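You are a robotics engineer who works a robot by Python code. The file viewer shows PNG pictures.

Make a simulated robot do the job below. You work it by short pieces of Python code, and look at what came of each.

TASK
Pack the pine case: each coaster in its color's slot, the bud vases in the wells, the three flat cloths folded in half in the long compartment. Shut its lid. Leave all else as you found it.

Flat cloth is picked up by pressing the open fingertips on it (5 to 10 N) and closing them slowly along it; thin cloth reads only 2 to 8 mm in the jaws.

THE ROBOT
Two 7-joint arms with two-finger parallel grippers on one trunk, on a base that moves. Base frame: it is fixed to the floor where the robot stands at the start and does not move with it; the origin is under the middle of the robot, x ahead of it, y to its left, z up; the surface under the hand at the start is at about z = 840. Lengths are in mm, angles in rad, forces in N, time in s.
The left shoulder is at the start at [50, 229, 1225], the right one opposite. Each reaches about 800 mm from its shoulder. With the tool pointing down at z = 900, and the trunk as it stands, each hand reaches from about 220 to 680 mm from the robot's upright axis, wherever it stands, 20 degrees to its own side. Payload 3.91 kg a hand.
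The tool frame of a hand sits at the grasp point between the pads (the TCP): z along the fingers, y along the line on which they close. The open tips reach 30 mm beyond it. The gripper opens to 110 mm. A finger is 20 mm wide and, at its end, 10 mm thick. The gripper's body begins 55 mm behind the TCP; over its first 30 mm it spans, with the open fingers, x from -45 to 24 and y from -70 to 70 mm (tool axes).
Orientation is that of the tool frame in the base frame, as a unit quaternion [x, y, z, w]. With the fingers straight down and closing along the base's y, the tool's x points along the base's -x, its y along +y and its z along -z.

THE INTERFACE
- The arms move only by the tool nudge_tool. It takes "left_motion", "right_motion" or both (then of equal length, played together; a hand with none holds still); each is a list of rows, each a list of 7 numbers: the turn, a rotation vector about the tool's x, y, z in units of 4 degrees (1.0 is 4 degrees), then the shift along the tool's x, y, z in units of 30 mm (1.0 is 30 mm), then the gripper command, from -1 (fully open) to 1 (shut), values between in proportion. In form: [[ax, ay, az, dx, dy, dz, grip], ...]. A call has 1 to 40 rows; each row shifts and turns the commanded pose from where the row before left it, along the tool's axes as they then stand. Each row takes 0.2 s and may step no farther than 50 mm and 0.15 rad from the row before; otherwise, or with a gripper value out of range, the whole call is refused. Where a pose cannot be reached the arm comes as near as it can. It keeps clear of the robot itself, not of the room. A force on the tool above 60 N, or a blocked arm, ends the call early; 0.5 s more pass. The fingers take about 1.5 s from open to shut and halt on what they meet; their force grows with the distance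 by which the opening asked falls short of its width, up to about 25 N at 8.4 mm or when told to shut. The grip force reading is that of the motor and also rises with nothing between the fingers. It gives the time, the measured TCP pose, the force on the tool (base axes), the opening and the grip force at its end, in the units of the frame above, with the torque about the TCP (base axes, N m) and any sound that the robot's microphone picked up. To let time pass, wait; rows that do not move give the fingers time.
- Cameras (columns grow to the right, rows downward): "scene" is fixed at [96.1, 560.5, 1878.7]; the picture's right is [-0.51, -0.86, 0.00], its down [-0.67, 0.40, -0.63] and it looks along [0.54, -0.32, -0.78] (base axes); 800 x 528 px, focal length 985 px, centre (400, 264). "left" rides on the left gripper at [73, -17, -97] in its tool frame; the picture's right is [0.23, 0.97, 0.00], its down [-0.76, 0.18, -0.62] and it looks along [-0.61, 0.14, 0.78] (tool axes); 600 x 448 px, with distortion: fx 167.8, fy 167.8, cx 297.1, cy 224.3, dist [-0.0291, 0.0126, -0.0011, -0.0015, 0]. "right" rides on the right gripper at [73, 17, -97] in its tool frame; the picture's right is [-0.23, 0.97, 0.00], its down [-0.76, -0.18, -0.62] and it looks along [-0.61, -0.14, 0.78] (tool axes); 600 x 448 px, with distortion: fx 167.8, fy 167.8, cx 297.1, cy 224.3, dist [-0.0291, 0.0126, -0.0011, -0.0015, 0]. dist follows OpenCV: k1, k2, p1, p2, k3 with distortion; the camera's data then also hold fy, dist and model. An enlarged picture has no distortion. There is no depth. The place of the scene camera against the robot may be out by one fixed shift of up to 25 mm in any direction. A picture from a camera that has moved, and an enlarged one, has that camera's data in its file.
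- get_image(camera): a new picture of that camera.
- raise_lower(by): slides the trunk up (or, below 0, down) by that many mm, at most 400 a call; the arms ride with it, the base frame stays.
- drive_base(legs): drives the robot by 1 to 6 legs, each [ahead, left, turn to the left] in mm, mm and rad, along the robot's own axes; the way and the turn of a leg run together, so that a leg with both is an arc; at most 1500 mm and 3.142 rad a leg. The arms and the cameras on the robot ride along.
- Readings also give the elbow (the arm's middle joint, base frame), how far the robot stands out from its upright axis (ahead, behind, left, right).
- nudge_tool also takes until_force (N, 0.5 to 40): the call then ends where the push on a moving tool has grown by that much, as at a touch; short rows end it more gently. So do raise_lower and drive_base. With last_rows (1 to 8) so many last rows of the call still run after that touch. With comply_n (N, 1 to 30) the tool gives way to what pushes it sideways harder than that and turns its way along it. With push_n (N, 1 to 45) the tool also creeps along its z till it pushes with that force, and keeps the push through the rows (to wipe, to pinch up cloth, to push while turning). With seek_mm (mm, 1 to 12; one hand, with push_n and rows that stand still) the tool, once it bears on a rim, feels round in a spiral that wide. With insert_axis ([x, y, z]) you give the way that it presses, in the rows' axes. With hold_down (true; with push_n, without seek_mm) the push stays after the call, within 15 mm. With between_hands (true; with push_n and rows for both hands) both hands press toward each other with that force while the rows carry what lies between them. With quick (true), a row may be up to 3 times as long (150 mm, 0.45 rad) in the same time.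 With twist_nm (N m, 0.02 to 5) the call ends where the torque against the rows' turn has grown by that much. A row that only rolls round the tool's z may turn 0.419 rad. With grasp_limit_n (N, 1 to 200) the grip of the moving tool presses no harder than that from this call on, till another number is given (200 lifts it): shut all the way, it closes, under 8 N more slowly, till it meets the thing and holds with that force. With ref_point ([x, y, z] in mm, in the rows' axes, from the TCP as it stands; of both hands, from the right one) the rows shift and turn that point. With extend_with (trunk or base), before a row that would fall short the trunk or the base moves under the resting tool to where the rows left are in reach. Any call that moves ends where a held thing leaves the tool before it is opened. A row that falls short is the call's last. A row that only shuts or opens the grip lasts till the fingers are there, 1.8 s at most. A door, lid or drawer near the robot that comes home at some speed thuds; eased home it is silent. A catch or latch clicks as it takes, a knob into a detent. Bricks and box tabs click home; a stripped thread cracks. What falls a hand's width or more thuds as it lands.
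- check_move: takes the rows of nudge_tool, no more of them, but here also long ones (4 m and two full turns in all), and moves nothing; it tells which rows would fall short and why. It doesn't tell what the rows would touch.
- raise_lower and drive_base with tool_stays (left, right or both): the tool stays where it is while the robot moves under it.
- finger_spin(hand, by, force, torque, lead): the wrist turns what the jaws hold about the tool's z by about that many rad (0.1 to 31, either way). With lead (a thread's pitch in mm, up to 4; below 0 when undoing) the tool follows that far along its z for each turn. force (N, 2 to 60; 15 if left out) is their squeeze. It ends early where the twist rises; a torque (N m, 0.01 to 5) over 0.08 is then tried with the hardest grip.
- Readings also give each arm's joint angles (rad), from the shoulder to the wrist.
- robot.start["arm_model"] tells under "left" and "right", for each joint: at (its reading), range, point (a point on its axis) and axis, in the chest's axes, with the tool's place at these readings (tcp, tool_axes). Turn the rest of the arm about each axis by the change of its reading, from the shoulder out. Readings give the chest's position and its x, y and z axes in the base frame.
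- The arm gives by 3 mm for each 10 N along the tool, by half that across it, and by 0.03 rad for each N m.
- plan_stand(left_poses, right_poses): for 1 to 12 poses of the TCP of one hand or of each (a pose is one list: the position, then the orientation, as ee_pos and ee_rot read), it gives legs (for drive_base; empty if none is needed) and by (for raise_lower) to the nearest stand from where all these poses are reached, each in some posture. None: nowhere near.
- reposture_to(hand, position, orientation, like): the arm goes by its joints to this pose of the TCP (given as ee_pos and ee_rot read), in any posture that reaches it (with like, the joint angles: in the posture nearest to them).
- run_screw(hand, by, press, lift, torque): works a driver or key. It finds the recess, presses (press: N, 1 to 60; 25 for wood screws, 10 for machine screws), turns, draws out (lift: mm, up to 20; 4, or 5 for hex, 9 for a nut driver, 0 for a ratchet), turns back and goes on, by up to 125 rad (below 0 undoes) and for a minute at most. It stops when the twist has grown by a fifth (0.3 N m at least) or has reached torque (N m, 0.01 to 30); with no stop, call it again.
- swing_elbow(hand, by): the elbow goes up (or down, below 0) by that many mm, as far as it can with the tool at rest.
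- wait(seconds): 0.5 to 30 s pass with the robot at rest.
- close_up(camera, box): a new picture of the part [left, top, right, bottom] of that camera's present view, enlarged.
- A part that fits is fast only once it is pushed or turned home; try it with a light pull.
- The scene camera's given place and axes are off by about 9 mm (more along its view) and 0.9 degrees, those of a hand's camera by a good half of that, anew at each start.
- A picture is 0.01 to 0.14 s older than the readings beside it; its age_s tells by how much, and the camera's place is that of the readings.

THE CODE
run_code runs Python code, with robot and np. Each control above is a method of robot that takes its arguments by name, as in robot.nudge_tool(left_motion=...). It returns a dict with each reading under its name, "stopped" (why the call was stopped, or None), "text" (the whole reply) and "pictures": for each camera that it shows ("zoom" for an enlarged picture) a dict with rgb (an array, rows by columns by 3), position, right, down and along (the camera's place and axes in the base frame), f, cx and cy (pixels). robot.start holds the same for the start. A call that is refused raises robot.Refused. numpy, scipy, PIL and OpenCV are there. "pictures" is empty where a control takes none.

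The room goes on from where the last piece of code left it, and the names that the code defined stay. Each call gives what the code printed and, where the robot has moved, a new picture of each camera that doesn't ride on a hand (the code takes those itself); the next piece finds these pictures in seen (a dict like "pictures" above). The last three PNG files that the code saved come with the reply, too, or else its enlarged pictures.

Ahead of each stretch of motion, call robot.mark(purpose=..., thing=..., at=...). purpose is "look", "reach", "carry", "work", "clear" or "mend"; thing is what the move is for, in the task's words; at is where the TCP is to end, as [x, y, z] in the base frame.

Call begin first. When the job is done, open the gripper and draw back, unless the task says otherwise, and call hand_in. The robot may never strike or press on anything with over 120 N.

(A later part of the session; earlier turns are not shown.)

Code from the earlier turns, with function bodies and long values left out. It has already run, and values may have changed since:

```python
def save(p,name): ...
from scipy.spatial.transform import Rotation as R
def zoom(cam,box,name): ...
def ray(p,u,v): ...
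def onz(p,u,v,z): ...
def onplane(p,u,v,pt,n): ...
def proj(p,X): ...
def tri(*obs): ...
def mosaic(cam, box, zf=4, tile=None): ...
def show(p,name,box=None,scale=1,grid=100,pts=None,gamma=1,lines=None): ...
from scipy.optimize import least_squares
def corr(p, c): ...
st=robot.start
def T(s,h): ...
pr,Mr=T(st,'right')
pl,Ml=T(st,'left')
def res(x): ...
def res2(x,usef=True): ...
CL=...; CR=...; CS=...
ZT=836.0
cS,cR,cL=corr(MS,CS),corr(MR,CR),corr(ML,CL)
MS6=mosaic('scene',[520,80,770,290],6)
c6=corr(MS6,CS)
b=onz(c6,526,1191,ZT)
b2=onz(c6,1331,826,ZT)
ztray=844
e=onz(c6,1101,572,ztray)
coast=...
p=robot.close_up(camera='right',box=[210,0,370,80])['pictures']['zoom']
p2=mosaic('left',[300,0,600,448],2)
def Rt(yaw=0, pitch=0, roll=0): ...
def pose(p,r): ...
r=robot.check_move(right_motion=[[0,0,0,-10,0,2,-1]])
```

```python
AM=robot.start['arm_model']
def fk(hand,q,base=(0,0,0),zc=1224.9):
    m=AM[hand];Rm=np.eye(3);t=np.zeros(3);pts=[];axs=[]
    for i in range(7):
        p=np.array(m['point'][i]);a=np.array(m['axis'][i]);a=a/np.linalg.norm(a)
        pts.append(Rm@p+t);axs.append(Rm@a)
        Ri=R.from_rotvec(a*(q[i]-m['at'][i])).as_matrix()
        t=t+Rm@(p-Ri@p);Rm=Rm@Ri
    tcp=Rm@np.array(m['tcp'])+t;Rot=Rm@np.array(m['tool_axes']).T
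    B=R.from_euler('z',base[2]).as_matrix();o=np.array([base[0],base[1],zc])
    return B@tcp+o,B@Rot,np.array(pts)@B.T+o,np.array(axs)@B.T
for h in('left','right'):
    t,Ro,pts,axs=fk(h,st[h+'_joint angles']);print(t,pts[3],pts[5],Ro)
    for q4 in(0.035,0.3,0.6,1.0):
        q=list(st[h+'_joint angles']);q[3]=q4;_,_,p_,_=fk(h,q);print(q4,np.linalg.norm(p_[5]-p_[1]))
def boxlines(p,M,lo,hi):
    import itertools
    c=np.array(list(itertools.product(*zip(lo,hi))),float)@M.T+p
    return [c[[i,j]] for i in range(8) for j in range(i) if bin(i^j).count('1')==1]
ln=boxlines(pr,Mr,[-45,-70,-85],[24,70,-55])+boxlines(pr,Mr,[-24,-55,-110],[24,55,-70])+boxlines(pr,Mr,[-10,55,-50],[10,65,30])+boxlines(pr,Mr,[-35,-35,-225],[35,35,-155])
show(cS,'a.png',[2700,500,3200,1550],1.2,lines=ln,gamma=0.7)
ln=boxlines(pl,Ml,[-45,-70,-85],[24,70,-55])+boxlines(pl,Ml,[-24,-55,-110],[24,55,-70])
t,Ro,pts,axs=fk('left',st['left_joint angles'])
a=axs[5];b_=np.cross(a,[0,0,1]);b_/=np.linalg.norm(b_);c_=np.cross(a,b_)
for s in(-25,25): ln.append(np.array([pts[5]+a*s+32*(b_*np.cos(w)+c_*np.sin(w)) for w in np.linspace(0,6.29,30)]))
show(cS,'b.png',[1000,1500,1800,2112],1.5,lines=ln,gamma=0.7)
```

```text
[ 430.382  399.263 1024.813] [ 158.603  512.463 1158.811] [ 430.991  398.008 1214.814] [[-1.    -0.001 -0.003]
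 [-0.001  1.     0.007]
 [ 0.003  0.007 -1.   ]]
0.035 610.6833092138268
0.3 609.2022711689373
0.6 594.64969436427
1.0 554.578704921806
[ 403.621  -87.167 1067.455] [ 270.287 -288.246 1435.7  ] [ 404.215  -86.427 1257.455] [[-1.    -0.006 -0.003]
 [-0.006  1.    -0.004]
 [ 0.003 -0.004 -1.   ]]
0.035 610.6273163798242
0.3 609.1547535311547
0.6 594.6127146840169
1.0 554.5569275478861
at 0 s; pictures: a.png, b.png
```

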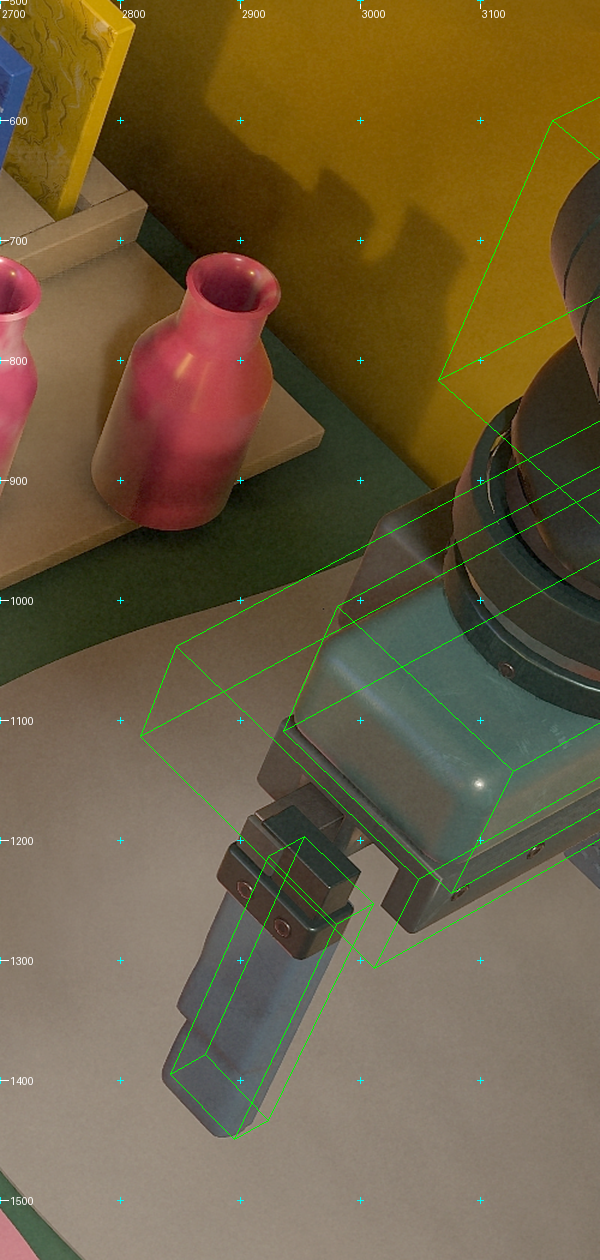

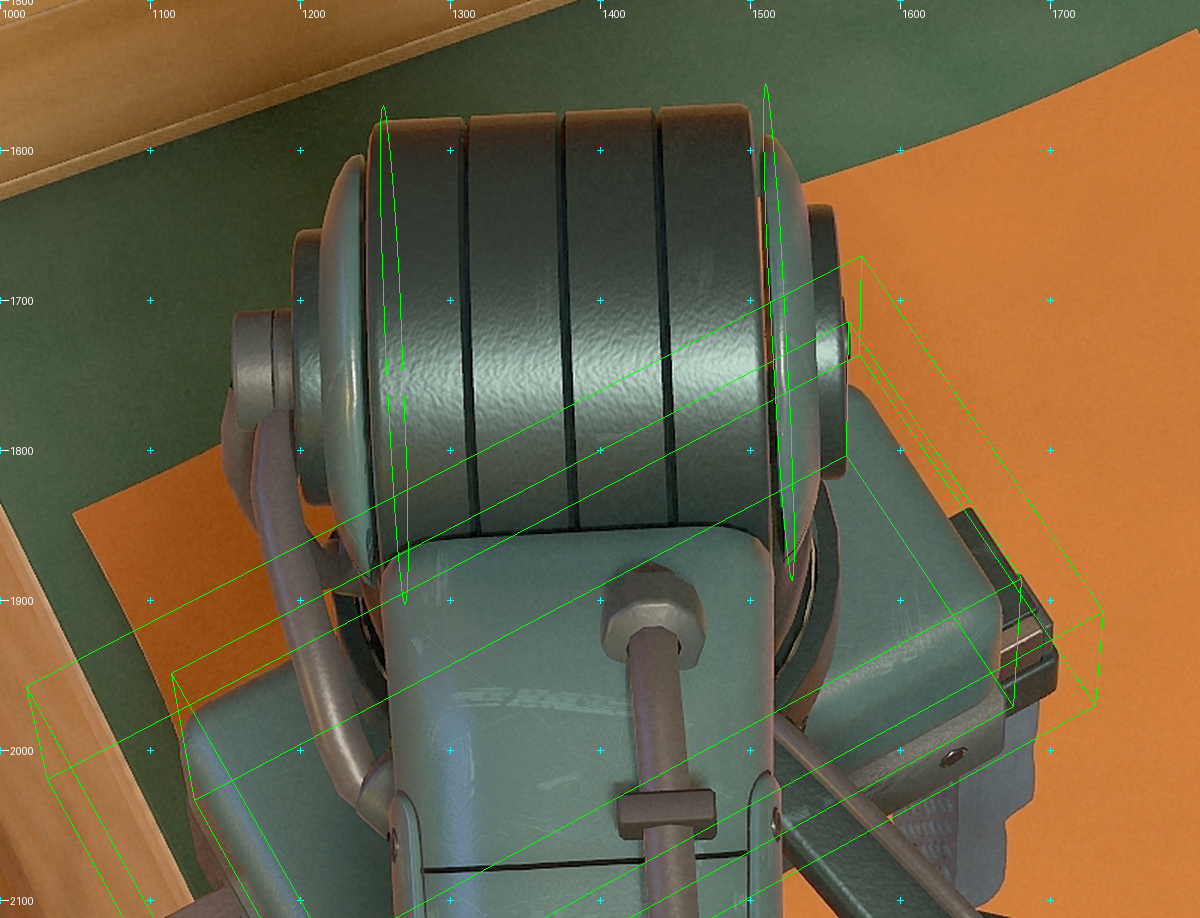

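```python
for X in(700,760,820,880,940,1000,1100):
    r=robot.plan_stand(right_poses=[pose([X,-150,1000],Rt(0,0))],left_poses=[pose([X,250,1000],Rt(0,0))]);print(X,r['text'].replace('\n',' '))
print(onz(corr(p,CR),170,100,450),onz(corr(p,CR),170,100,800),onz(corr(p,CR),230,140,0))
for yy in(-330,-345): print(onplane(cS,3030,1832,[0,yy,0],[0,1,0]),onplane(cS,2860,2112,[0,yy,0],[0,1,0]),onplane(cS,2655,2037,[0,yy,0],[0,1,0]),onplane(cS,2708,2112,[0,yy,0],[0,1,0]))
```

```text
700 legs: [[150.0, 75.0, 0.0]] by: 0.0
760 legs: [[150.0, 75.0, 0.0]] by: 0.0
820 legs: None by: None
880 legs: None by: None
940 legs: None by: None
1000 legs: None by: None
1100 legs: None by: None
[ 154.998 -157.474  450.   ] [ 241.301 -115.765  800.   ] [  91.725 -149.554    0.   ]
[ 430.271 -330.     470.475] [ 429.24 -330.    203.6 ] [ 533.437 -330.      89.381] [ 491.703 -330.      82.398]
[ 436.036 -345.     446.576] [ 434.987 -345.     175.229] [ 540.93  -345.      59.096] [ 498.497 -345.      51.996]
at 0 s; pictures: scene
```

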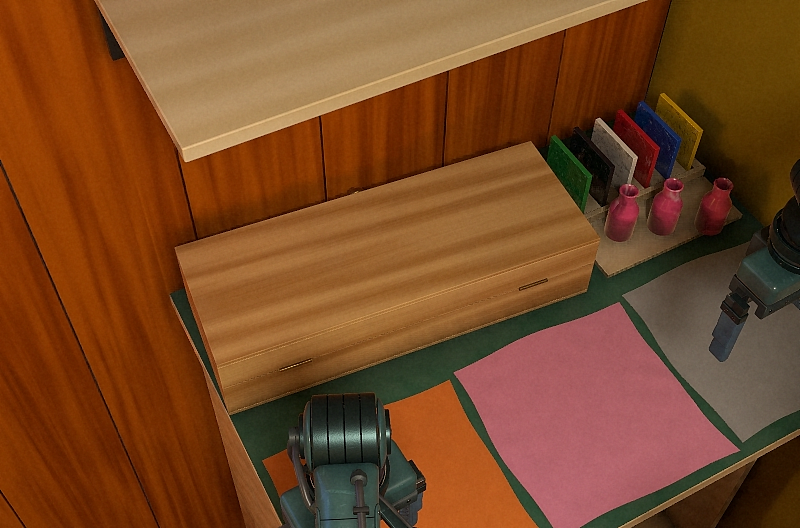

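```python
def Rz(d): return R.from_euler('z',d,degrees=True).as_matrix()
RC=Rz(-8.05);HC=np.array([682.2,170.6,897.6])   # case frame: u away, v left, w up, origin mid hinge
def C(u,v,w=0): return HC+RC@np.array([u,v,w],float)
def toC(X): return (np.array(X)-HC)@RC
RW=Rz(-2.6)
def Rlid(th): return RC@R.from_euler('y',-th,degrees=True).as_matrix()
def obstacles(th=0):
    O={}
    O['backwall']=(np.array([922,141,0.]),RW,[0,-3000,0],[100,3000,3000])
    O['rightwall']=(np.array([640,-374,0.]),RW,[-3000,-100,0],[3000,0,3000])
    O['shelf']=(np.array([922,141,0.]),RW,[-292,-600,1332],[0,285,1360])
    O['table']=(np.array([922,141,0.]),RW,[-561,-520,810],[0,272,ZT])
    O['case']=(HC,RC,[0,-251,-62],[190,251,0])
    if th<5: O['lid']=(HC,Rlid(th),[0,-251,0],[190,251,49])
    else:
        O['lid']=(HC,Rlid(th),[0,-251,43],[190,251,49]);O['lidF']=(HC,Rlid(th),[184,-251,0],[190,251,49])
        O['lidR']=(HC,Rlid(th),[0,-251,0],[190,-245,49]);O['lidL']=(HC,Rlid(th),[0,245,0],[190,251,49])
    O['knob']=(HC,Rlid(th),[190,-10,15],[218,10,35])
    return O
def sd(X,ob):
    o,M,lo,hi=ob;Y=(X-o)@M;lo=np.array(lo,float);hi=np.array(hi,float)
    d=np.abs(Y-(lo+hi)/2)-(hi-lo)/2
    return np.linalg.norm(np.maximum(d,0),axis=-1)+np.minimum(d.max(-1),0)
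def gridbox(lo,hi,s=12):
    ax=[np.linspace(a,b,max(2,int((b-a)/s)+1)) for a,b in zip(lo,hi)]
    G=np.stack(np.meshgrid(*ax,indexing='ij'),-1).reshape(-1,3)
    return G[np.any((G==np.array(lo))|(G==np.array(hi)),1)]
def handpts(hand,op):
    s=1 if hand=='right' else -1;h=op/2
    return dict(finger=np.vstack([gridbox([-10,h,0],[10,h+10,30],8),gridbox([-10,-h-10,0],[10,-h,30],8),gridbox([-11,h,-55],[11,h+15,0]),gridbox([-11,-h-15,-55],[11,-h,0])]),
      body=np.vstack([gridbox([-24,-56,-112],[24,56,-55]),gridbox([-45,-30,-112],[-24,30,-65]),gridbox([-28,-28,-160],[28,28,-112])]),
      cam=gridbox([55,s*17-22,-125],[97,s*17+22,-82]))
def clearance(hand,q,base,zc,O,op=40,skip=()):
    t,Ro,pts,axs=fk(hand,q,base,zc);out={}
    parts={k:(v@Ro.T+t,0) for k,v in handpts(hand,op).items()}
    parts['upper']=(np.linspace(pts[1],pts[3],12),48);parts['fore']=(np.linspace(pts[3],pts[5],14),np.linspace(46,34,14));parts['wrist']=(pts[5][None],44)
    for k,(X,r) in parts.items():
        for n,ob in O.items():
            if (k,n) in skip: continue
            out[(k,n)]=float((sd(X,ob)-r).min())
    return out
def worst(c,n=4): return [(k[0]+'-'+k[1],int(v)) for k,v in sorted(c.items(),key=lambda kv:kv[1])[:n]]
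def ik(hand,q,p,Rm,base,zc,it=60,null=None):
    q=np.array(q,float);rg=np.array(AM[hand]['range'])
    for i in range(it):
        t,Ro,pts,axs=fk(hand,q,base,zc)
        e=np.r_[(p-t)/300,R.from_matrix(Rm@Ro.T).as_rotvec()]
        if np.linalg.norm(e)<2e-4 and null is None: break
        J=np.vstack([np.cross(axs,t-pts).T/300,axs.T])
        act=np.ones(7)
        for _ in range(3):
            Ja=J*act;Ji=Ja.T@np.linalg.inv(Ja@Ja.T+1e-3*np.eye(6));dq=Ji@e
            if null is not None and i<it-10: dq+=(np.eye(7)-Ji@Ja)@(act*null(q))
            bad=((q+dq<rg[:,0]+0.03)&(dq<0))|((q+dq>rg[:,1]-0.03)&(dq>0))
            if not bad.any(): break
            act[bad]=0
        m=np.abs(dq).max()
        q=np.clip(q+dq*min(1,0.2/max(m,1e-9)),rg[:,0]+0.02,rg[:,1]-0.02)
    t,Ro,_,_=fk(hand,q,base,zc)
    return q,np.linalg.norm(p-t),np.linalg.norm(R.from_matrix(Rm@Ro.T).as_rotvec())
from scipy.spatial.transform import Slerp
def simline(hand,q,targets,base,zc,Ofun,op=40,verbose=True,skip=()):
    for name,p,r,th in targets:
        t,Ro,_,_=fk(hand,q,base,zc);sl=Slerp([0,1],R.concatenate([R.from_matrix(Ro),r]));W={}
        for s in np.linspace(0,1,9)[1:]:
            q,ep,er=ik(hand,q,t+(np.array(p)-t)*s,sl(s).as_matrix(),base,zc)
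            c=clearance(hand,q,base,zc,Ofun(th),op,skip)
            for k,v in c.items(): W[k]=min(W.get(k,1e9),v)
        if verbose: print(f'{name:8s}',q.round(2),'elb',fk(hand,q,base,zc)[2][3].round(),'err',round(ep,1),round(er,2),worst(W))
    return q
def knob(th,s=210,w=24.5): return HC+Rlid(th)@np.array([s,0,w])
def kpose(th,al,yaw=-5):
    r=Rt(yaw,al);return knob(th)-r.as_matrix()[:,2]*22,r
skipk={('finger','knob'),('finger','lid'),('finger','lidF'),('finger','case')}
for base in([150,150,np.radians(35)],[150,110,np.radians(35)],[150,150,np.radians(45)]):
    print(base)
    q=np.array(st['right_joint angles']);t,Ro,pts,_=fk('right',q,base);print(t,pts[3],pts[1],worst(clearance('right',q,base,1225,obstacles(0))))
    p0,r0=kpose(0,18)
    tg=[('pre',p0+[-25,0,70],r0,0),('knob',p0,r0,0)]+[(f'th{th}',*kpose(th,18+0.3*th),th) for th in(25,50,75,100)]
    q=simline('right',q,tg,base,1225,obstacles,skip=skipk)
    tg=[('up',[640,100,1150],Rt(-5,45),105),('side',[640,-170,1130],Rt(-3,35),105),('green',[790,-146,990],Rt(-3,15),105),('g',[790,-146,925],Rt(-3,15),105),('y',[785,-320,990],Rt(-3,15,-15),105),('case',C(100,-200,110),Rt(-8,10),105),('case',C(100,-200,30),Rt(-8,10),105),('case',C(100,0,30),Rt(-8,10),105),('case',C(100,200,30),Rt(-8,10),105)]
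    q=simline('right',q,tg,base,1225,obstacles,skip=skipk)
```

```text
27. 1271.] err 0.0 0.0 [('upper-shelf', -28), ('fore-shelf', -26), ('body-backwall', 14), ('finger-backwall', 18)]
th25     [ 2.12  0.79 -2.53  1.49  1.55 -0.94  1.36] elb [ 609.  -66. 1329.] err 0.0 0.0 [('upper-shelf', -36), ('fore-shelf', -34), ('body-knob', -5), ('body-lidF', -2)]
th50     [ 2.35  0.84 -2.54  1.84  1.36 -1.12  1.64] elb [ 585.  -97. 1365.] err 0.0 0.0 [('fore-shelf', -39), ('upper-shelf', -34), ('body-knob', -6), ('cam-lid', 13)]
th75     [ 2.48  0.78 -2.5   2.18  1.27 -1.3   1.97] elb [ 567.  -94. 1396.] err 0.0 0.0 [('fore-shelf', -30), ('upper-shelf', -11), ('body-knob', 16), ('cam-knob', 26)]
th100    [ 2.44  0.56 -2.39  2.44  1.25 -1.47  2.42] elb [ 561.  -28. 1423.] err 0.0 0.0 [('fore-shelf', 13), ('upper-shelf', 17), ('body-knob', 37), ('cam-knob', 42)]
up       [ 2.7   1.02 -2.52  2.48  1.22 -1.53  1.97] elb [ 542. -171. 1373.] err 5.7 0.01 [('upper-shelf', 26), ('fore-shelf', 28), ('body-knob', 54), ('body-shelf', 74)]
side     [ 2.59  2.35 -1.73  2.37  1.08 -1.96  0.44] elb [ 371. -261. 1050.] err 0.0 0.0 [('upper-shelf', 30), ('fore-shelf', 32), ('wrist-shelf', 39), ('upper-rightwall', 48)]
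green    [ 2.68  1.91 -2.52  1.65  1.14 -1.5   0.54] elb [ 470. -267. 1135.] err 0.0 0.0 [('wrist-shelf', 35), ('cam-lidF', 41), ('cam-lidR', 41), ('fore-shelf', 45)]
g        [ 2.28  1.75 -2.53  1.59  1.29 -1.11  0.64] elb [ 481. -273. 1185.] err 0.0 0.0 [('upper-rightwall', 43), ('fore-rightwall', 45), ('cam-lidR', 56), ('finger-table', 57)]
y        [ 2.22  1.91 -2.12  1.38  1.05 -1.4   0.25] elb [ 440. -290. 1163.] err 0.0 0.0 [('body-rightwall', 20), ('finger-rightwall', 23), ('upper-rightwall', 27), ('fore-rightwall', 29)]
case     [ 2.28  1.59 -2.37  1.84  1.39 -1.4   1.03] elb [ 514. -254. 1220.] err 0.0 0.0 [('upper-rightwall', 27), ('fore-rightwall', 29), ('cam-lidF', 36), ('cam-lidR', 43)]
case     [ 2.12  1.5  -2.51  1.78  1.36 -1.1   1.1 ] elb [ 530. -239. 1229.] err 0.0 0.0 [('cam-lidF', 30), ('cam-lidR', 42), ('cam-lid', 57), ('fore-lidF', 60)]
case     [ 1.85  0.82 -2.37  1.51  1.63 -0.96  1.4 ] elb [ 625.  -63. 1272.] err 0.0 0.0 [('upper-shelf', 11), ('fore-shelf', 13), ('cam-lidF', 51), ('cam-lid', 57)]
case     [ 1.54  0.18 -2.16  0.59  1.89 -1.16  1.15] elb [ 596.  137. 1206.] err 0.0 0.0 [('upper-shelf', 14), ('cam-lidL', 16), ('fore-shelf', 16), ('fore-knob', 40)]
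[150, 110, np.float64(0.6108652381980153)]
[ 530.624  270.104 1067.455] [ 536.737   28.913 1435.7  ] [ 322.307  -48.907 1224.9  ] [('fore-shelf', 53), ('upper-shelf', 67), ('wrist-shelf', 84), ('body-shelf', 123)]
pre      [ 2.01  0.64 -2.53  1.26  1.86 -0.95  1.16] elb [ 618.  -57. 1320.] err 0.0 0.0 [('fore-shelf', -40), ('upper-shelf', -39), ('body-backwall', 39), ('finger-backwall', 43)]
knob     [ 1.79  0.58 -2.49  1.04  1.89 -0.85  1.08] elb [ 629.  -30. 1268.] err 0.0 0.0 [('upper-shelf', -30), ('fore-shelf', -28), ('body-backwall', 14), ('finger-backwall', 18)]
th25     [ 2.08  0.66 -2.53  1.41  1.63 -0.93  1.38] elb [ 613.  -66. 1333.] err 0.0 0.0 [('upper-shelf', -40), ('fore-shelf', -38), ('body-knob', -5), ('body-lidF', -2)]
th50     [ 2.31  0.68 -2.53  1.76  1.44 -1.07  1.68] elb [ 588.  -91. 1380.] err 0.0 0.0 [('fore-shelf', -44), ('upper-shelf', -38), ('body-knob', -6), ('cam-lid', 13)]
th75     [ 2.45  0.6  -2.5   2.08  1.35 -1.22  2.03] elb [ 564.  -82. 1417.] err 0.0 0.0 [('fore-shelf', -35), ('upper-shelf', -6), ('body-knob', 16), ('cam-knob', 26)]
th100    [ 2.44  0.38 -2.39  2.32  1.34 -1.39  2.44] elb [ 545.  -19. 1440.] err 0.0 0.0 [('fore-shelf', 20), ('upper-shelf', 35), ('body-knob', 37), ('cam-knob', 42)]
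up       [ 2.66  0.79 -2.52  2.43  1.29 -1.41  2.11] elb [ 541. -156. 1418.] err 0.0 0.0 [('fore-shelf', 45), ('upper-shelf', 46), ('body-knob', 54), ('body-lid', 75)]
side     [ 2.59  2.28 -1.83  2.44  1.08 -1.96  0.62] elb [ 387. -306. 1063.] err 0.0 0.0 [('upper-rightwall', 5), ('fore-rightwall', 7), ('wrist-shelf', 22), ('upper-shelf', 25)]
green    [ 2.46  1.73 -2.5   1.7   1.27 -1.34  0.72] elb [ 489. -308. 1185.] err 0.0 0.0 [('upper-rightwall', 4), ('fore-rightwall', 6), ('wrist-shelf', 35), ('cam-lidF', 41)]
g        [ 2.19  1.62 -2.53  1.64  1.32 -1.04  0.79] elb [ 505. -300. 1209.] err 0.0 0.0 [('upper-rightwall', 11), ('fore-rightwall', 13), ('cam-lidR', 56), ('finger-table', 57)]
y        [ 2.2   1.89 -2.15  1.49  1.05 -1.42  0.38] elb [ 446. -328. 1168.] err 0.0 0.0 [('upper-rightwall', -11), ('fore-rightwall', -9), ('body-rightwall', 20), ('finger-rightwall', 23)]
case     [ 2.22  1.45 -2.37  1.85  1.44 -1.33  1.15] elb [ 539. -271. 1245.] err 0.0 0.0 [('upper-rightwall', -9), ('fore-rightwall', -7), ('cam-lidF', 36), ('cam-lidR', 43)]
case     [ 2.03  1.36 -2.47  1.79  1.39 -1.05  1.22] elb [ 556. -252. 1245.] err 0.0 0.0 [('cam-lidF', 30), ('cam-lidR', 42), ('upper-rightwall', 51), ('fore-rightwall', 53)]
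case     [ 1.79  0.73 -2.3   1.42  1.65 -1.    1.42] elb [ 630.  -71. 1264.] err 0.0 0.0 [('upper-shelf', 15), ('fore-shelf', 17), ('cam-lidF', 51), ('cam-lid', 57)]
case     [ 1.46  0.   -2.07  0.28  1.87 -1.22  1.05] elb [ 564.  141. 1180.] err 8.1 0.02 [('cam-lidL', 16), ('fore-knob', 17), ('upper-shelf', 24), ('fore-shelf', 26)]
[150, 150, np.float64(0.7853981633974483)]
[ 497.039  373.767 1067.455] [ 544.943  137.301 1435.7  ] [ 347.283   23.428 1224.9  ] [('fore-shelf', 60), ('upper-shelf', 65), ('wrist-shelf', 117), ('body-shelf', 147)]
pre      [ 2.18  1.13 -2.52  1.52  1.54 -1.08  1.22] elb [ 631.  -81. 1294.] err 0.0 0.0 [('upper-shelf', -51), ('fore-shelf', -49), ('body-backwall', 39), ('finger-backwall', 43)]
knob     [ 1.94  1.04 -2.5   1.34  1.6  -0.89  1.18] elb [ 647.  -46. 1270.] err 0.0 0.0 [('upper-shelf', -7), ('fore-shelf', -5), ('body-backwall', 14), ('finger-backwall', 18)]
th25     [ 2.24  1.16 -2.53  1.65  1.34 -1.11  1.39] elb [ 626.  -93. 1296.] err 0.0 0.0 [('upper-shelf', -11), ('fore-shelf', -9), ('body-knob', -5), ('body-lidF', -2)]
th50     [ 2.47  1.24 -2.52  2.    1.19 -1.37  1.59] elb [ 610. -123. 1302.] err 0.0 0.0 [('upper-shelf', -16), ('fore-shelf', -14), ('body-knob', -6), ('cam-lid', 13)]
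th75     [ 2.54  1.18 -2.48  2.33  1.14 -1.58  1.9 ] elb [ 607. -116. 1322.] err 0.0 0.0 [('upper-shelf', -33), ('fore-shelf', -31), ('body-knob', 16), ('cam-knob', 26)]
th100    [ 2.34  0.85 -2.29  2.47  1.24 -1.75  2.35] elb [ 621.  -19. 1365.] err 23.2 0.05 [('upper-shelf', -43), ('fore-shelf', -41), ('body-knob', 37), ('cam-knob', 42)]
up       [ 2.1   1.45 -1.76  2.47  1.15 -1.95  1.73] elb [ 600. -156. 1251.] err 34.7 0.07 [('upper-shelf', -47), ('fore-shelf', -45), ('wrist-shelf', 46), ('body-knob', 50)]
side     [ 2.11  2.52 -1.35  2.33  1.27 -1.74  0.46] elb [ 337. -263. 1105.] err 14.4 0.02 [('wrist-shelf', 14), ('fore-shelf', 24), ('upper-rightwall', 25), ('fore-rightwall', 27)]
green    [ 2.14  2.1  -1.99  1.71  1.19 -1.46  0.49] elb [ 463. -253. 1143.] err 0.0 0.0 [('wrist-shelf', 25), ('fore-shelf', 35), ('cam-lidF', 42), ('cam-lidR', 42)]
g        [ 2.16  2.11 -2.19  1.65  1.15 -1.27  0.51] elb [ 461. -251. 1135.] err 0.0 0.0 [('cam-lidR', 56), ('finger-table', 57), ('upper-rightwall', 64), ('fore-rightwall', 66)]
y        [ 1.99  2.15 -1.84  1.4   1.04 -1.4   0.16] elb [ 440. -265. 1157.] err 0.0 0.0 [('body-rightwall', 20), ('finger-rightwall', 23), ('upper-rightwall', 51), ('fore-rightwall', 53)]
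case     [ 2.14  1.95 -2.06  1.93  1.26 -1.58  0.94] elb [ 501. -240. 1165.] err 0.0 0.0 [('cam-lidF', 36), ('cam-lidR', 43), ('upper-rightwall', 51), ('body-rightwall', 52)]
case     [ 2.1   1.93 -2.29  1.87  1.19 -1.32  0.98] elb [ 504. -238. 1166.] err 0.0 0.0 [('cam-lidF', 30), ('fore-lidF', 40), ('fore-lidR', 40), ('cam-lidR', 42)]
case     [ 1.98  1.13 -2.48  1.67  1.5  -1.    1.46] elb [ 639.  -74. 1267.] err 0.0 0.0 [('upper-shelf', 16), ('fore-shelf', 18), ('fore-lidF', 40), ('fore-lidR', 40)]
case     [ 1.67  0.51 -2.25  0.99  1.83 -1.07  1.35] elb [ 642.  121. 1240.] err 0.0 0.0 [('upper-shelf', 13), ('fore-shelf', 15), ('cam-lidL', 16), ('cam-lidF', 51)]
at 0 s; pictures: none, as the robot has not moved
```

```python
STATE=dict(robot.start)
def cur(hand): return np.array(STATE[hand+'_ee_pos'],float),R.from_quat(STATE[hand+'_ee_rot'])
def gcmd(op): return float(np.clip(1-2*op/110.,-1,1))
def torows(p0,r0,poses):
    rows=[]
    for p,r,g in poses:
        d=r0.inv().apply(np.array(p)-p0)/30;w=(r0.inv()*r).as_rotvec()/np.radians(4)
        rows.append([float(v) for v in w]+[float(v) for v in d]+[float(g)]);p0,r0=np.array(p,float),r
    return rows
def chk(hand,poses):
    r=robot.check_move(**{hand+'_motion':torows(*cur(hand),[(p,r,g) for p,r,g in poses])});return r['text']
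for z in(1200,1000,850,760):
  for y in(60,):
    for x in(260,220,180,140,100):
        print(z,y,x,chk('left',[([380,200,z+40],Rt(-90,0),1),([300,y,z],Rt(-90,0),1),([x,y,z],Rt(-90,0),1)])[:150])
```

```text
1200 60 260 every row is in reach
1200 60 220 every row is in reach
1200 60 180 left hand would fall short: row 3 (row 3: the arm would meet the robot's body; short by 35.0 mm and 0.0 rad; no clear posture reaches the last pose fr
1200 60 140 left hand would fall short: row 3 (row 3: the arm would meet the robot's body; short by 75.0 mm and 0.0 rad; no clear posture reaches the last pose fr
1200 60 100 left hand would fall short: row 3 (row 3: the arm would meet the robot's body; short by 114.0 mm and 0.0 rad; no clear posture reaches the last pose f
1000 60 260 every row is in reach
1000 60 220 every row is in reach
1000 60 180 left hand would fall short: row 3 (row 3: the arm would meet the robot's body; short by 23.0 mm and 0.0 rad; the last pose is in reach with the trunk 
1000 60 140 left hand would fall short: row 3 (row 3: the arm would meet the robot's body; short by 63.0 mm and 0.0 rad; no clear posture reaches the last pose fr
1000 60 100 left hand would fall short: row 3 (row 3: joint 4 at its end (1 is at the shoulder); short by 102.0 mm and 0.0 rad; no clear posture reaches the last 
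850 60 260 every row is in reach
850 60 220 every row is in reach
850 60 180 every row is in reach
850 60 140 left hand would fall short: row 3 (row 3: the arm would meet the robot's body; short by 38.0 mm and 0.0 rad; no clear posture reaches the last pose fr
850 60 100 left hand would fall short: row 3 (row 3: the arm would meet the robot's body; short by 78.0 mm and 0.0 rad; no clear posture reaches the last pose fr
760 60 260 every row is in reach
760 60 220 left hand would fall short: row 3 (row 3: the arm would meet the robot's body; short by 14.0 mm and 0.0 rad; the last pose is in reach with the trunk 
760 60 180 left hand would fall short: row 3 (row 3: the arm would meet the robot's body; short by 54.0 mm and 0.0 rad; the last pose is in reach with the trunk 
760 60 140 left hand would fall short: row 3 (row 3: the arm would meet the robot's body; short by 94.0 mm and 0.0 rad; no clear posture reaches the last pose fr
760 60 100 left hand would fall short: row 3 (row 3: the arm would meet the robot's body; short by 133.0 mm and 0.0 rad; no clear posture reaches the last pose f
at 0 s; pictures: scene
```

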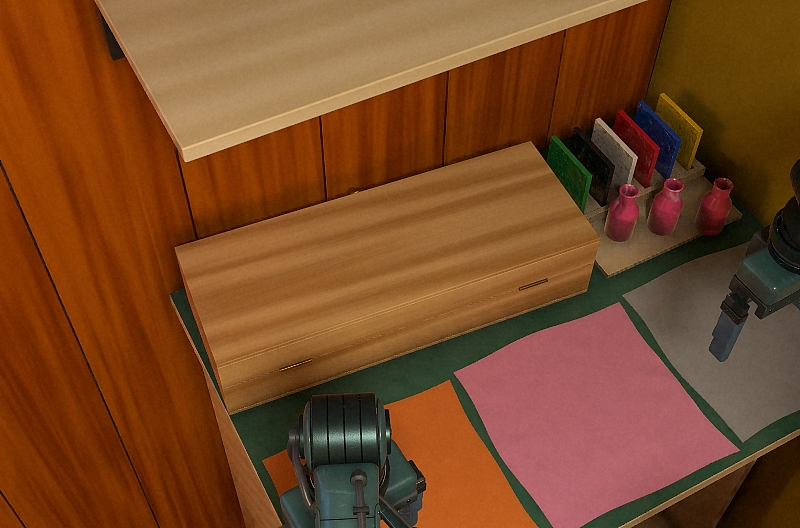

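```python
import re
for y in(0,70,135,200,260):
    out=[]
    for z in(900,860,830,800,770,740,700):
        t=chk('left',[([380,200,z+40],Rt(-90,0),1),([300,y,z],Rt(-90,0),1),([100,y,z],Rt(-90,0),1)])
        m=re.search(r'row (\d): ([^;]*); short by ([\d.]+)',t)
        out.append((z,'ok') if not m else (z,m.group(1),m.group(2)[-10:],100+float(m.group(3))))
    print(y,out)
```

```text
0 [(900, '3', "bot's body", 178.0), (860, '3', "bot's body", 178.0), (830, '3', "bot's body", 178.0), (800, '3', "bot's body", 177.0), (770, '3', "bot's body", 230.0), (740, '3', "bot's body", 233.0), (700, '3', "bot's body", 233.0)]
70 [(900, '3', "bot's body", 178.0), (860, '3', "bot's body", 178.0), (830, '3', "bot's body", 178.0), (800, '3', "bot's body", 177.0), (770, '3', "bot's body", 230.0), (740, '3', "bot's body", 233.0), (700, '3', "bot's body", 233.0)]
135 [(900, '3', ' shoulder)', 206.0), (860, '3', "bot's body", 178.0), (830, '3', "bot's body", 178.0), (800, '3', "bot's body", 177.0), (770, '3', "bot's body", 228.0), (740, '3', "bot's body", 233.0), (700, '3', "bot's body", 233.0)]
200 [(900, '3', ' shoulder)', 230.0), (860, '3', ' shoulder)', 189.0), (830, '3', ' shoulder)', 138.0), (800, '3', "bot's body", 122.0), (770, '3', "bot's body", 228.0), (740, '3', "bot's body", 233.0), (700, '3', "bot's body", 233.0)]
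260 [(900, '3', ' shoulder)', 229.0), (860, '3', ' shoulder)', 189.0), (830, '3', ' shoulder)', 138.0), (800, 'ok'), (770, 'ok'), (740, 'ok'), (700, 'ok')]
at 0 s; pictures: scene
```

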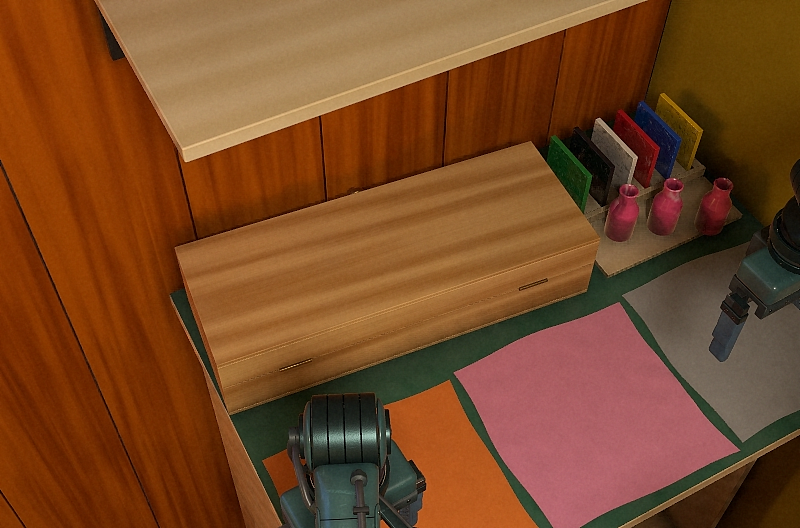

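```python
cp2=corr(p2,CL)
for z in(600,700,760): print(z,onz(cp2,297,548,z),onz(cp2,610,322,z),onz(cp2,318,582,z),onz(cp2,610,392,z))
print('feet',onz(cp2,345,255,0),onz(cp2,232,400,0))
SHELF=[(1283,1301,244),(1332,1352,292),(1380,1400,340)]
_ob=obstacles
def obstacles(th=0):
    O=_ob(th);O.pop('shelf')
    for i,(a,b,d) in enumerate(SHELF): O[f'shelf{i}']=(np.array([922,141,0.]),RW,[-d,-600,a],[0,285,b])
    return O
def ik_sw(hand,q,p,Rm,base,zc,ez):
    # solve with elbow height ez
    q=np.array(q,float);rg=np.array(AM[hand]['range'])
    def f(x):
        t,Ro,pts,_=fk(hand,x,base,zc)
        return np.r_[(p-t),300*R.from_matrix(Rm@Ro.T).as_rotvec(),0.2*(pts[3][2]-ez),0.05*(x-q)]
    s=least_squares(f,np.clip(q,rg[:,0]+0.05,rg[:,1]-0.05),bounds=(rg[:,0]+0.04,rg[:,1]-0.04))
    return s.x,np.linalg.norm(s.fun[:3]),np.linalg.norm(s.fun[3:6])/300
B1=[170,160,np.radians(25)];B0=[85,160,np.radians(25)]
q0=np.array(st['right_joint angles'])
print(fk('right',q0,B0)[0],fk('right',q0,B0)[2][3],worst(clearance('right',q0,B0,1225,obstacles(0))))
for ez in(1130,1180):
    pm=np.array([620,140,1060.]);rm=Rt(-5,25)
    q1,ep,er=ik_sw('right',[2,1.5,-2,1.8,1.2,-1.3,1.2],pm,rm.as_matrix(),B0,1225,ez);print(q1,ep,er,fk('right',q1,B0)[2][3])
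    for s in np.linspace(0,1,6):
        q=q0+(q1-q0)*s;t,_,pts,_=fk('right',q,B0);print('  ',t.round(),pts[3].round(),worst(clearance('right',q,B0,1225,obstacles(0),110),3))
    p0,r0=kpose(0,18)
    tg=[('pre',p0+[-25,0,70],r0,0),('knob',p0,r0,0)]+[(f'th{th}',*kpose(th,min(45,18+0.5*th)),th) for th in(20,40,60,80,100)]
    q=simline('right',q1,tg,B1,1225,obstacles,skip=skipk|{('body','knob'),('body','lidF'),('body','lid'),('cam','lid')})
```

```text
600 [ 898.84  1272.521  600.   ] [ 303.238 1300.155  600.   ] [1022.705 1453.534  600.   ] [ 388.199 1455.895  600.   ]
700 [ 795.014 1102.6    700.   ] [ 312.46 1124.99  700.  ] [ 895.369 1249.256  700.   ] [ 381.296 1251.169  700.   ]
760 [ 732.719 1000.648  760.   ] [ 317.994 1019.89   760.   ] [ 818.968 1126.689  760.   ] [ 377.153 1128.334  760.   ]
feet [ 288.762 1361.582    0.   ] [ 786.848 1349.722    0.   ]
[ 487.643  251.577 1067.455] [ 451.781   12.989 1435.7  ] [('fore-shelf2', 73), ('upper-shelf2', 80), ('wrist-shelf2', 113), ('fore-shelf1', 117)]
[ 1.085  0.811 -0.953  2.022  0.907 -1.907  1.435] 1.411320521489648e-05 1.3812977151611374e-08 [ 502.801 -133.339 1129.901]
   [ 488.  252. 1067.] [ 452.   13. 1436.] [('fore-shelf2', 73), ('upper-shelf2', 80), ('wrist-shelf2', 113)]
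   [ 455.  266. 1050.] [ 499.    1. 1372.] [('upper-shelf2', 28), ('fore-shelf2', 30), ('upper-shelf1', 77)]
   [ 459.  275. 1051.] [ 528.  -20. 1302.] [('upper-shelf2', 42), ('fore-shelf2', 44), ('upper-shelf1', 50)]
   [ 498.  268. 1057.] [ 537.  -51. 1235.] [('upper-shelf1', 80), ('fore-shelf1', 82), ('upper-shelf0', 92)]
   [ 560.  227. 1061.] [ 527.  -90. 1175.] [('wrist-shelf1', 109), ('wrist-shelf2', 113), ('fore-shelf1', 119)]
   [ 620.  140. 1060.] [ 503. -133. 1130.] [('wrist-shelf1', 90), ('finger-lid', 95), ('fore-shelf1', 100)]
pre      [ 1.19  0.63 -0.99  1.25  0.9  -1.61  0.97] elb [ 606.  -76. 1138.] err 0.0 0.0 [('wrist-shelf0', 16), ('fore-shelf0', 26), ('body-backwall', 39), ('finger-backwall', 43)]
knob     [ 1.13  0.55 -1.02  1.03  0.85 -1.42  0.89] elb [ 602.  -55. 1118.] err 0.0 0.0 [('body-backwall', 14), ('finger-backwall', 18), ('wrist-backwall', 53), ('wrist-shelf0', 54)]
th20     [ 1.14  0.67 -1.03  1.39  0.76 -1.53  1.08] elb [ 601.  -91. 1130.] err 0.0 0.0 [('body-backwall', 19), ('finger-backwall', 21), ('cam-lidF', 34), ('cam-knob', 47)]
th40     [ 1.16  0.75 -1.03  1.72  0.65 -1.68  1.25] elb [ 598. -112. 1140.] err 0.0 0.0 [('wrist-shelf0', 20), ('cam-lidF', 26), ('fore-shelf0', 30), ('cam-knob', 41)]
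th60     [ 1.19  0.75 -1.05  2.    0.58 -1.88  1.39] elb [ 600. -112. 1145.] err 0.0 0.0 [('wrist-shelf0', 13), ('fore-shelf0', 23), ('cam-lidF', 27), ('cam-knob', 41)]
th80     [ 1.47  0.76 -1.34  2.19  0.82 -1.96  1.72] elb [ 612. -107. 1206.] err 0.0 0.0 [('upper-lid', 19), ('upper-lidF', 19), ('upper-lidR', 19), ('fore-lid', 21)]
th100    [ 1.74  0.64 -1.63  2.35  1.04 -1.96  2.11] elb [ 616.  -72. 1268.] err 0.0 0.0 [('upper-shelf0', 5), ('fore-shelf0', 7), ('upper-shelf1', 16), ('fore-shelf1', 18)]
[ 1.325  0.891 -1.251  2.022  1.042 -1.756  1.541] 1.1392816186850538e-05 1.8963971859647906e-08 [ 509.53  -147.565 1179.901]
   [ 488.  252. 1067.] [ 452.   13. 1436.] [('fore-shelf2', 73), ('upper-shelf2', 80), ('wrist-shelf2', 113)]
   [ 469.  256. 1053.] [ 494.   -7. 1382.] [('upper-shelf2', 32), ('fore-shelf2', 34), ('upper-shelf1', 84)]
   [ 479.  257. 1050.] [ 521.  -34. 1325.] [('upper-shelf2', 28), ('fore-shelf2', 30), ('upper-shelf1', 52)]
   [ 514.  245. 1052.] [ 532.  -68. 1268.] [('upper-shelf1', 60), ('fore-shelf1', 62), ('upper-shelf2', 70)]
   [ 566.  209. 1055.] [ 527. -106. 1218.] [('upper-shelf1', 97), ('fore-shelf1', 99), ('upper-shelf0', 105)]
   [ 620.  140. 1060.] [ 510. -148. 1180.] [('wrist-shelf1', 90), ('finger-lid', 95), ('fore-shelf1', 100)]
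pre      [ 1.34  0.69 -1.27  1.25  1.08 -1.5   1.05] elb [ 612.  -87. 1172.] err 0.0 0.0 [('wrist-shelf0', 16), ('fore-shelf0', 26), ('body-backwall', 39), ('finger-backwall', 43)]
knob     [ 1.25  0.6  -1.3   1.03  1.04 -1.33  0.96] elb [ 610.  -63. 1147.] err 0.0 0.0 [('body-backwall', 14), ('finger-backwall', 18), ('wrist-backwall', 53), ('wrist-shelf0', 54)]
th20     [ 1.31  0.73 -1.31  1.39  0.92 -1.43  1.18] elb [ 608. -100. 1168.] err 0.0 0.0 [('body-backwall', 19), ('finger-backwall', 21), ('cam-lidF', 34), ('cam-knob', 47)]
th40     [ 1.37  0.81 -1.32  1.72  0.79 -1.57  1.37] elb [ 604. -123. 1183.] err 0.0 0.0 [('wrist-shelf0', 20), ('cam-lidF', 26), ('fore-shelf0', 30), ('cam-knob', 41)]
th60     [ 1.41  0.82 -1.32  2.    0.73 -1.77  1.54] elb [ 605. -125. 1193.] err 0.0 0.0 [('wrist-shelf0', 13), ('fore-shelf0', 23), ('cam-lidF', 27), ('cam-knob', 41)]
th80     [ 1.48  0.76 -1.35  2.19  0.82 -1.96  1.72] elb [ 612. -107. 1208.] err 0.0 0.0 [('wrist-shelf0', 38), ('cam-lidF', 40), ('cam-knob', 41), ('upper-shelf0', 45)]
th100    [ 1.75  0.64 -1.64  2.35  1.05 -1.96  2.11] elb [ 616.  -72. 1269.] err 0.0 0.0 [('upper-shelf0', 5), ('fore-shelf0', 7), ('upper-shelf1', 14), ('fore-shelf1', 16)]
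at 0 s; pictures: none, as the robot has not moved
```

```python
sk=skipk|{('body','knob'),('body','lidF'),('body','lid'),('cam','lid')}
for B1 in([165,140,np.radians(22)],[150,130,np.radians(25)],[170,100,np.radians(22)]):
  for amax in(38,48):
    print(B1,amax,fk('right',q0,B1)[2][1].round())
    p0,r0=kpose(0,18)
    q1,ep,er=ik_sw('right',[1.3,.7,-1.3,1.2,1.1,-1.5,1],p0,r0.as_matrix(),B1,1225,1165)
    tg=[('knob',p0,r0,0)]+[(f'th{th}',*kpose(th,min(amax,18+0.5*th)),th) for th in(30,60,80,100,115)]
    q=simline('right',q1,tg,B1,1225,obstacles,skip=sk)
```

```text
[165, 140, np.float64(0.3839724354387525)] 38 [ 297.  -54. 1225.]
knob     [ 1.36  0.43 -1.48  0.84  1.17 -1.25  0.94] elb [ 602.  -51. 1165.] err 0.0 0.0 [('body-backwall', 14), ('finger-backwall', 18), ('wrist-backwall', 53), ('fore-backwall', 63)]
th30     [ 1.49  0.64 -1.52  1.43  0.95 -1.4   1.32] elb [ 601. -112. 1205.] err 0.0 0.0 [('cam-lidF', 21), ('body-backwall', 22), ('finger-backwall', 23), ('cam-knob', 30)]
th60     [ 1.59  0.69 -1.49  1.82  0.95 -1.66  1.54] elb [ 599. -127. 1232.] err 0.0 0.0 [('wrist-shelf0', -1), ('cam-lidF', 2), ('fore-shelf0', 8), ('cam-knob', 12)]
th80     [ 1.62  0.65 -1.46  2.02  1.01 -1.83  1.72] elb [ 601. -116. 1241.] err 0.0 0.0 [('wrist-shelf0', 13), ('fore-shelf0', 23), ('wrist-shelf1', 26), ('upper-shelf0', 29)]
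th100    [ 1.61  0.55 -1.45  2.19  1.07 -1.97  1.96] elb [ 606.  -86. 1237.] err 0.0 0.0 [('upper-shelf0', 28), ('fore-shelf0', 30), ('upper-shelf1', 44), ('fore-shelf1', 45)]
th115    [ 1.66  0.45 -1.58  2.28  1.14 -1.97  2.2 ] elb [ 607.  -54. 1251.] err 0.0 0.0 [('upper-shelf0', 21), ('fore-shelf0', 23), ('upper-shelf1', 34), ('fore-shelf1', 36)]
[165, 140, np.float64(0.3839724354387525)] 48 [ 297.  -54. 1225.]
knob     [ 1.36  0.43 -1.48  0.84  1.17 -1.25  0.94] elb [ 602.  -51. 1165.] err 0.0 0.0 [('body-backwall', 14), ('finger-backwall', 18), ('wrist-backwall', 53), ('fore-backwall', 63)]
th30     [ 1.49  0.64 -1.52  1.43  0.95 -1.4   1.32] elb [ 601. -112. 1205.] err 0.0 0.0 [('cam-lidF', 21), ('body-backwall', 22), ('finger-backwall', 23), ('cam-knob', 30)]
th60     [ 1.58  0.69 -1.56  1.91  0.75 -1.67  1.64] elb [ 599. -128. 1228.] err 0.0 0.0 [('cam-lidF', 0), ('cam-knob', 11), ('wrist-shelf0', 20), ('fore-shelf0', 30)]
th80     [ 1.61  0.63 -1.52  2.1   0.82 -1.88  1.79] elb [ 602. -111. 1235.] err 0.0 0.0 [('upper-shelf0', 31), ('fore-shelf0', 33), ('cam-lidF', 37), ('cam-knob', 42)]
th100    [ 1.71  0.51 -1.64  2.25  0.96 -1.97  2.09] elb [ 605.  -73. 1264.] err 0.0 0.0 [('upper-shelf0', 18), ('fore-shelf0', 20), ('upper-shelf1', 21), ('fore-shelf1', 23)]
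th115    [ 1.79  0.36 -1.77  2.32  1.07 -1.97  2.36] elb [ 601.  -28. 1286.] err 0.0 0.0 [('upper-shelf1', 3), ('fore-shelf1', 5), ('upper-shelf0', 17), ('fore-shelf0', 19)]
[150, 130, np.float64(0.4363323129985824)] 38 [ 292.  -56. 1225.]
knob     [ 1.35  0.45 -1.46  0.78  1.17 -1.24  0.91] elb [ 597.  -44. 1165.] err 0.0 0.0 [('body-backwall', 14), ('finger-backwall', 18), ('wrist-backwall', 53), ('fore-backwall', 63)]
th30     [ 1.48  0.67 -1.51  1.4   0.95 -1.39  1.3 ] elb [ 597. -110. 1204.] err 0.0 0.0 [('cam-lidF', 21), ('body-backwall', 22), ('finger-backwall', 23), ('cam-knob', 30)]
th60     [ 1.59  0.73 -1.48  1.79  0.94 -1.66  1.53] elb [ 595. -126. 1230.] err 0.0 0.0 [('wrist-shelf0', -1), ('cam-lidF', 2), ('fore-shelf0', 8), ('cam-knob', 12)]
th80     [ 1.62  0.69 -1.45  2.    1.   -1.83  1.71] elb [ 597. -116. 1239.] err 0.0 0.0 [('wrist-shelf0', 13), ('fore-shelf0', 23), ('wrist-shelf1', 26), ('body-shelf0', 30)]
th100    [ 1.6   0.6  -1.45  2.17  1.05 -1.97  1.94] elb [ 601.  -88. 1235.] err 0.0 0.0 [('upper-shelf0', 33), ('fore-shelf0', 35), ('upper-shelf1', 48), ('fore-shelf1', 48)]
th115    [ 1.65  0.5  -1.57  2.26  1.12 -1.97  2.18] elb [ 602.  -57. 1248.] err 0.0 0.0 [('upper-shelf0', 27), ('fore-shelf0', 29), ('upper-shelf1', 37), ('fore-shelf1', 39)]
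[150, 130, np.float64(0.4363323129985824)] 48 [ 292.  -56. 1225.]
knob     [ 1.35  0.45 -1.46  0.78  1.17 -1.24  0.91] elb [ 597.  -44. 1165.] err 0.0 0.0 [('body-backwall', 14), ('finger-backwall', 18), ('wrist-backwall', 53), ('fore-backwall', 63)]
th30     [ 1.48  0.67 -1.51  1.4   0.95 -1.39  1.3 ] elb [ 597. -110. 1204.] err 0.0 0.0 [('cam-lidF', 21), ('body-backwall', 22), ('finger-backwall', 23), ('cam-knob', 30)]
th60     [ 1.57  0.73 -1.54  1.89  0.74 -1.67  1.62] elb [ 594. -128. 1226.] err 0.0 0.0 [('cam-lidF', 0), ('cam-knob', 11), ('wrist-shelf0', 20), ('fore-shelf0', 30)]
th80     [ 1.6   0.68 -1.51  2.08  0.81 -1.87  1.77] elb [ 598. -111. 1233.] err 0.0 0.0 [('upper-shelf0', 37), ('cam-lidF', 37), ('fore-shelf0', 39), ('cam-knob', 42)]
th100    [ 1.71  0.56 -1.64  2.23  0.95 -1.96  2.07] elb [ 600.  -75. 1262.] err 0.0 0.0 [('upper-shelf0', 23), ('fore-shelf0', 25), ('upper-shelf1', 25), ('fore-shelf1', 27)]
th115    [ 1.77  0.41 -1.76  2.31  1.05 -1.98  2.33] elb [ 597.  -32. 1279.] err 0.0 0.0 [('upper-shelf1', 10), ('fore-shelf1', 12), ('upper-shelf0', 22), ('fore-shelf0', 24)]
[170, 100, np.float64(0.3839724354387525)] 38 [ 302.  -94. 1225.]
knob     [ 1.36  0.31 -1.48  0.73  1.16 -1.25  0.95] elb [ 604.  -53. 1165.] err 0.0 0.0 [('body-backwall', 14), ('finger-backwall', 18), ('wrist-backwall', 53), ('fore-backwall', 63)]
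th30     [ 1.5   0.52 -1.54  1.35  0.95 -1.41  1.35] elb [ 611. -117. 1207.] err 0.0 0.0 [('cam-lidF', 21), ('body-backwall', 22), ('finger-backwall', 23), ('cam-knob', 30)]
th60     [ 1.61  0.56 -1.51  1.73  0.95 -1.67  1.58] elb [ 611. -129. 1236.] err 0.0 0.0 [('wrist-shelf0', -1), ('cam-lidF', 2), ('fore-shelf0', 8), ('cam-knob', 12)]
th80     [ 1.63  0.52 -1.48  1.92  1.01 -1.84  1.76] elb [ 611. -115. 1245.] err 0.0 0.0 [('wrist-shelf0', 13), ('upper-shelf0', 18), ('fore-shelf0', 20), ('wrist-shelf1', 26)]
th100    [ 1.64  0.42 -1.49  2.08  1.08 -1.96  2.  ] elb [ 612.  -85. 1246.] err 0.0 0.0 [('upper-shelf0', 18), ('fore-shelf0', 20), ('upper-shelf1', 38), ('fore-shelf1', 40)]
th115    [ 1.66  0.32 -1.58  2.16  1.14 -1.97  2.21] elb [ 609.  -53. 1253.] err 0.0 0.0 [('upper-shelf0', 18), ('fore-shelf0', 20), ('upper-shelf1', 31), ('fore-shelf1', 33)]
[170, 100, np.float64(0.3839724354387525)] 48 [ 302.  -94. 1225.]
knob     [ 1.36  0.31 -1.48  0.73  1.16 -1.25  0.95] elb [ 604.  -53. 1165.] err 0.0 0.0 [('body-backwall', 14), ('finger-backwall', 18), ('wrist-backwall', 53), ('fore-backwall', 63)]
th30     [ 1.5   0.52 -1.54  1.35  0.95 -1.41  1.35] elb [ 611. -117. 1207.] err 0.0 0.0 [('cam-lidF', 21), ('body-backwall', 22), ('finger-backwall', 23), ('cam-knob', 30)]
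th60     [ 1.6   0.56 -1.58  1.82  0.76 -1.69  1.68] elb [ 611. -128. 1233.] err 0.0 0.0 [('cam-lidF', 0), ('cam-knob', 11), ('wrist-shelf0', 20), ('upper-shelf0', 26)]
th80     [ 1.62  0.5  -1.54  2.    0.83 -1.89  1.83] elb [ 612. -109. 1240.] err 0.0 0.0 [('upper-shelf0', 21), ('fore-shelf0', 23), ('cam-lidF', 37), ('cam-knob', 42)]
th100    [ 1.71  0.37 -1.64  2.13  0.98 -1.98  2.11] elb [ 609.  -70. 1265.] err 0.0 0.0 [('upper-shelf0', 13), ('fore-shelf0', 15), ('upper-shelf1', 19), ('fore-shelf1', 21)]
th115    [ 1.77  0.23 -1.75  2.19  1.08 -1.98  2.35] elb [ 600.  -29. 1282.] err 0.0 0.0 [('upper-shelf1', 6), ('fore-shelf1', 8), ('upper-shelf0', 13), ('fore-shelf0', 15)]
at 0 s; pictures: none, as the robot has not moved
```

```python
def upd(r,quiet=False):
    for k,v in r.items():
        if k not in('pictures','text'): STATE[k]=v
    if not quiet: brief(r)
    return r
def base_now():
    b=STATE['robot x, y, heading'];cp=STATE['chest position'];ca=STATE['chest axes']
    return [cp[0],cp[1],float(np.arctan2(ca[0][1],ca[0][0]))],cp[2]
def brief(r,hands=('left','right')):
    print('t',r.get('time_s'),'stopped',r.get('stopped'),'base',r.get('robot x, y, heading'),'chest',r.get('chest position'))
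    for h in hands:
        if h+'_ee_pos' in r: print(' ',h,r[h+'_ee_pos'],r[h+'_ee_rot'],'F',r[h+'_wrist_force'],'T',r[h+'_torque'],'op',r[h+'_opening'],'gf',r[h+'_grasp_force'],'q',r[h+'_joint angles'],'elb',r[h+'_elbow'])
    extra=[k for k in r if k not in robot.start]
    if extra: print('  extra',{k:r[k] for k in extra})
def leg_to(x,y,h):
    b=STATE['robot x, y, heading'];d=Rz(-np.degrees(b[2]))[:2,:2]@np.array([x-b[0],y-b[1]]);f=h-b[2]
    if abs(f)>1e-3:
        A=np.array([[np.sin(f),-(1-np.cos(f))],[1-np.cos(f),np.sin(f)]])/f;d=np.linalg.solve(A,d)
    return [float(d[0]),float(d[1]),float(f)]
pk,rk=kpose(0,18);print(pk)
robot.mark(purpose='reach',thing='knob of the pine case lid',at=pk.round().tolist())
r=upd(robot.drive_base(legs=[leg_to(60,135,np.radians(25))]));print(r['text'])
```

```text
[883.358 141.785 943.023]
t 2.0 stopped None base [61.2, 127.8, 0.432] chest [61.0, 131.4, 1224.9]
  left [285.3, 674.2, 1024.0] [-0.215, 0.977, 0.003, -0.002] F [0.0, -0.2, 0.0] T [0.03, 0.0, 0.0] op 110.2 gf 0.1 q [0.913, 1.197, -0.785, 1.772, 1.374, -1.777, 0.464] elb [-9.1, 663.0, 1159.0]
  right [464.1, 220.5, 1067.8] [-0.217, 0.976, -0.003, 0.0] F [-0.2, 0.2, 0.0] T [-0.03, -0.04, 0.0] op 110.2 gf 0.1 q [2.384, 0.234, -2.435, 1.918, 2.311, -0.895, 1.04] elb [427.1, -18.0, 1436.0]
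time_s: 2.0
left_ee_pos: [285.3, 674.2, 1024.0]
left_ee_rot: [-0.215, 0.977, 0.003, -0.002]
left_wrist_force: [0.0, -0.2, 0.0]
left_torque: [0.03, 0.0, 0.0]
left_opening: 110.2
left_grasp_force: 0.1
left_joint angles: [0.913, 1.197, -0.785, 1.772, 1.374, -1.777, 0.464]
left_elbow: [-9.1, 663.0, 1159.0]
right_ee_pos: [464.1, 220.5, 1067.8]
right_ee_rot: [-0.217, 0.976, -0.003, 0.0]
right_wrist_force: [-0.2, 0.2, 0.0]
right_torque: [-0.03, -0.04, 0.0]
right_opening: 110.2
right_grasp_force: 0.1
right_joint angles: [2.384, 0.234, -2.435, 1.918, 2.311, -0.895, 1.04]
right_elbow: [427.1, -18.0, 1436.0]
trunk travel left (down, up): [-445.0, 58.0]
robot x, y, heading: [61.2, 127.8, 0.432]
stands out: [480.0, 300.0, 580.0, 350.0]
chest position: [61.0, 131.4, 1224.9]
chest axes: [[0.9089, 0.417, -0.0001], [-0.417, 0.9089, -0.0006], [-0.0001, 0.0006, 1.0]]
at 2 s; pictures: scene
```

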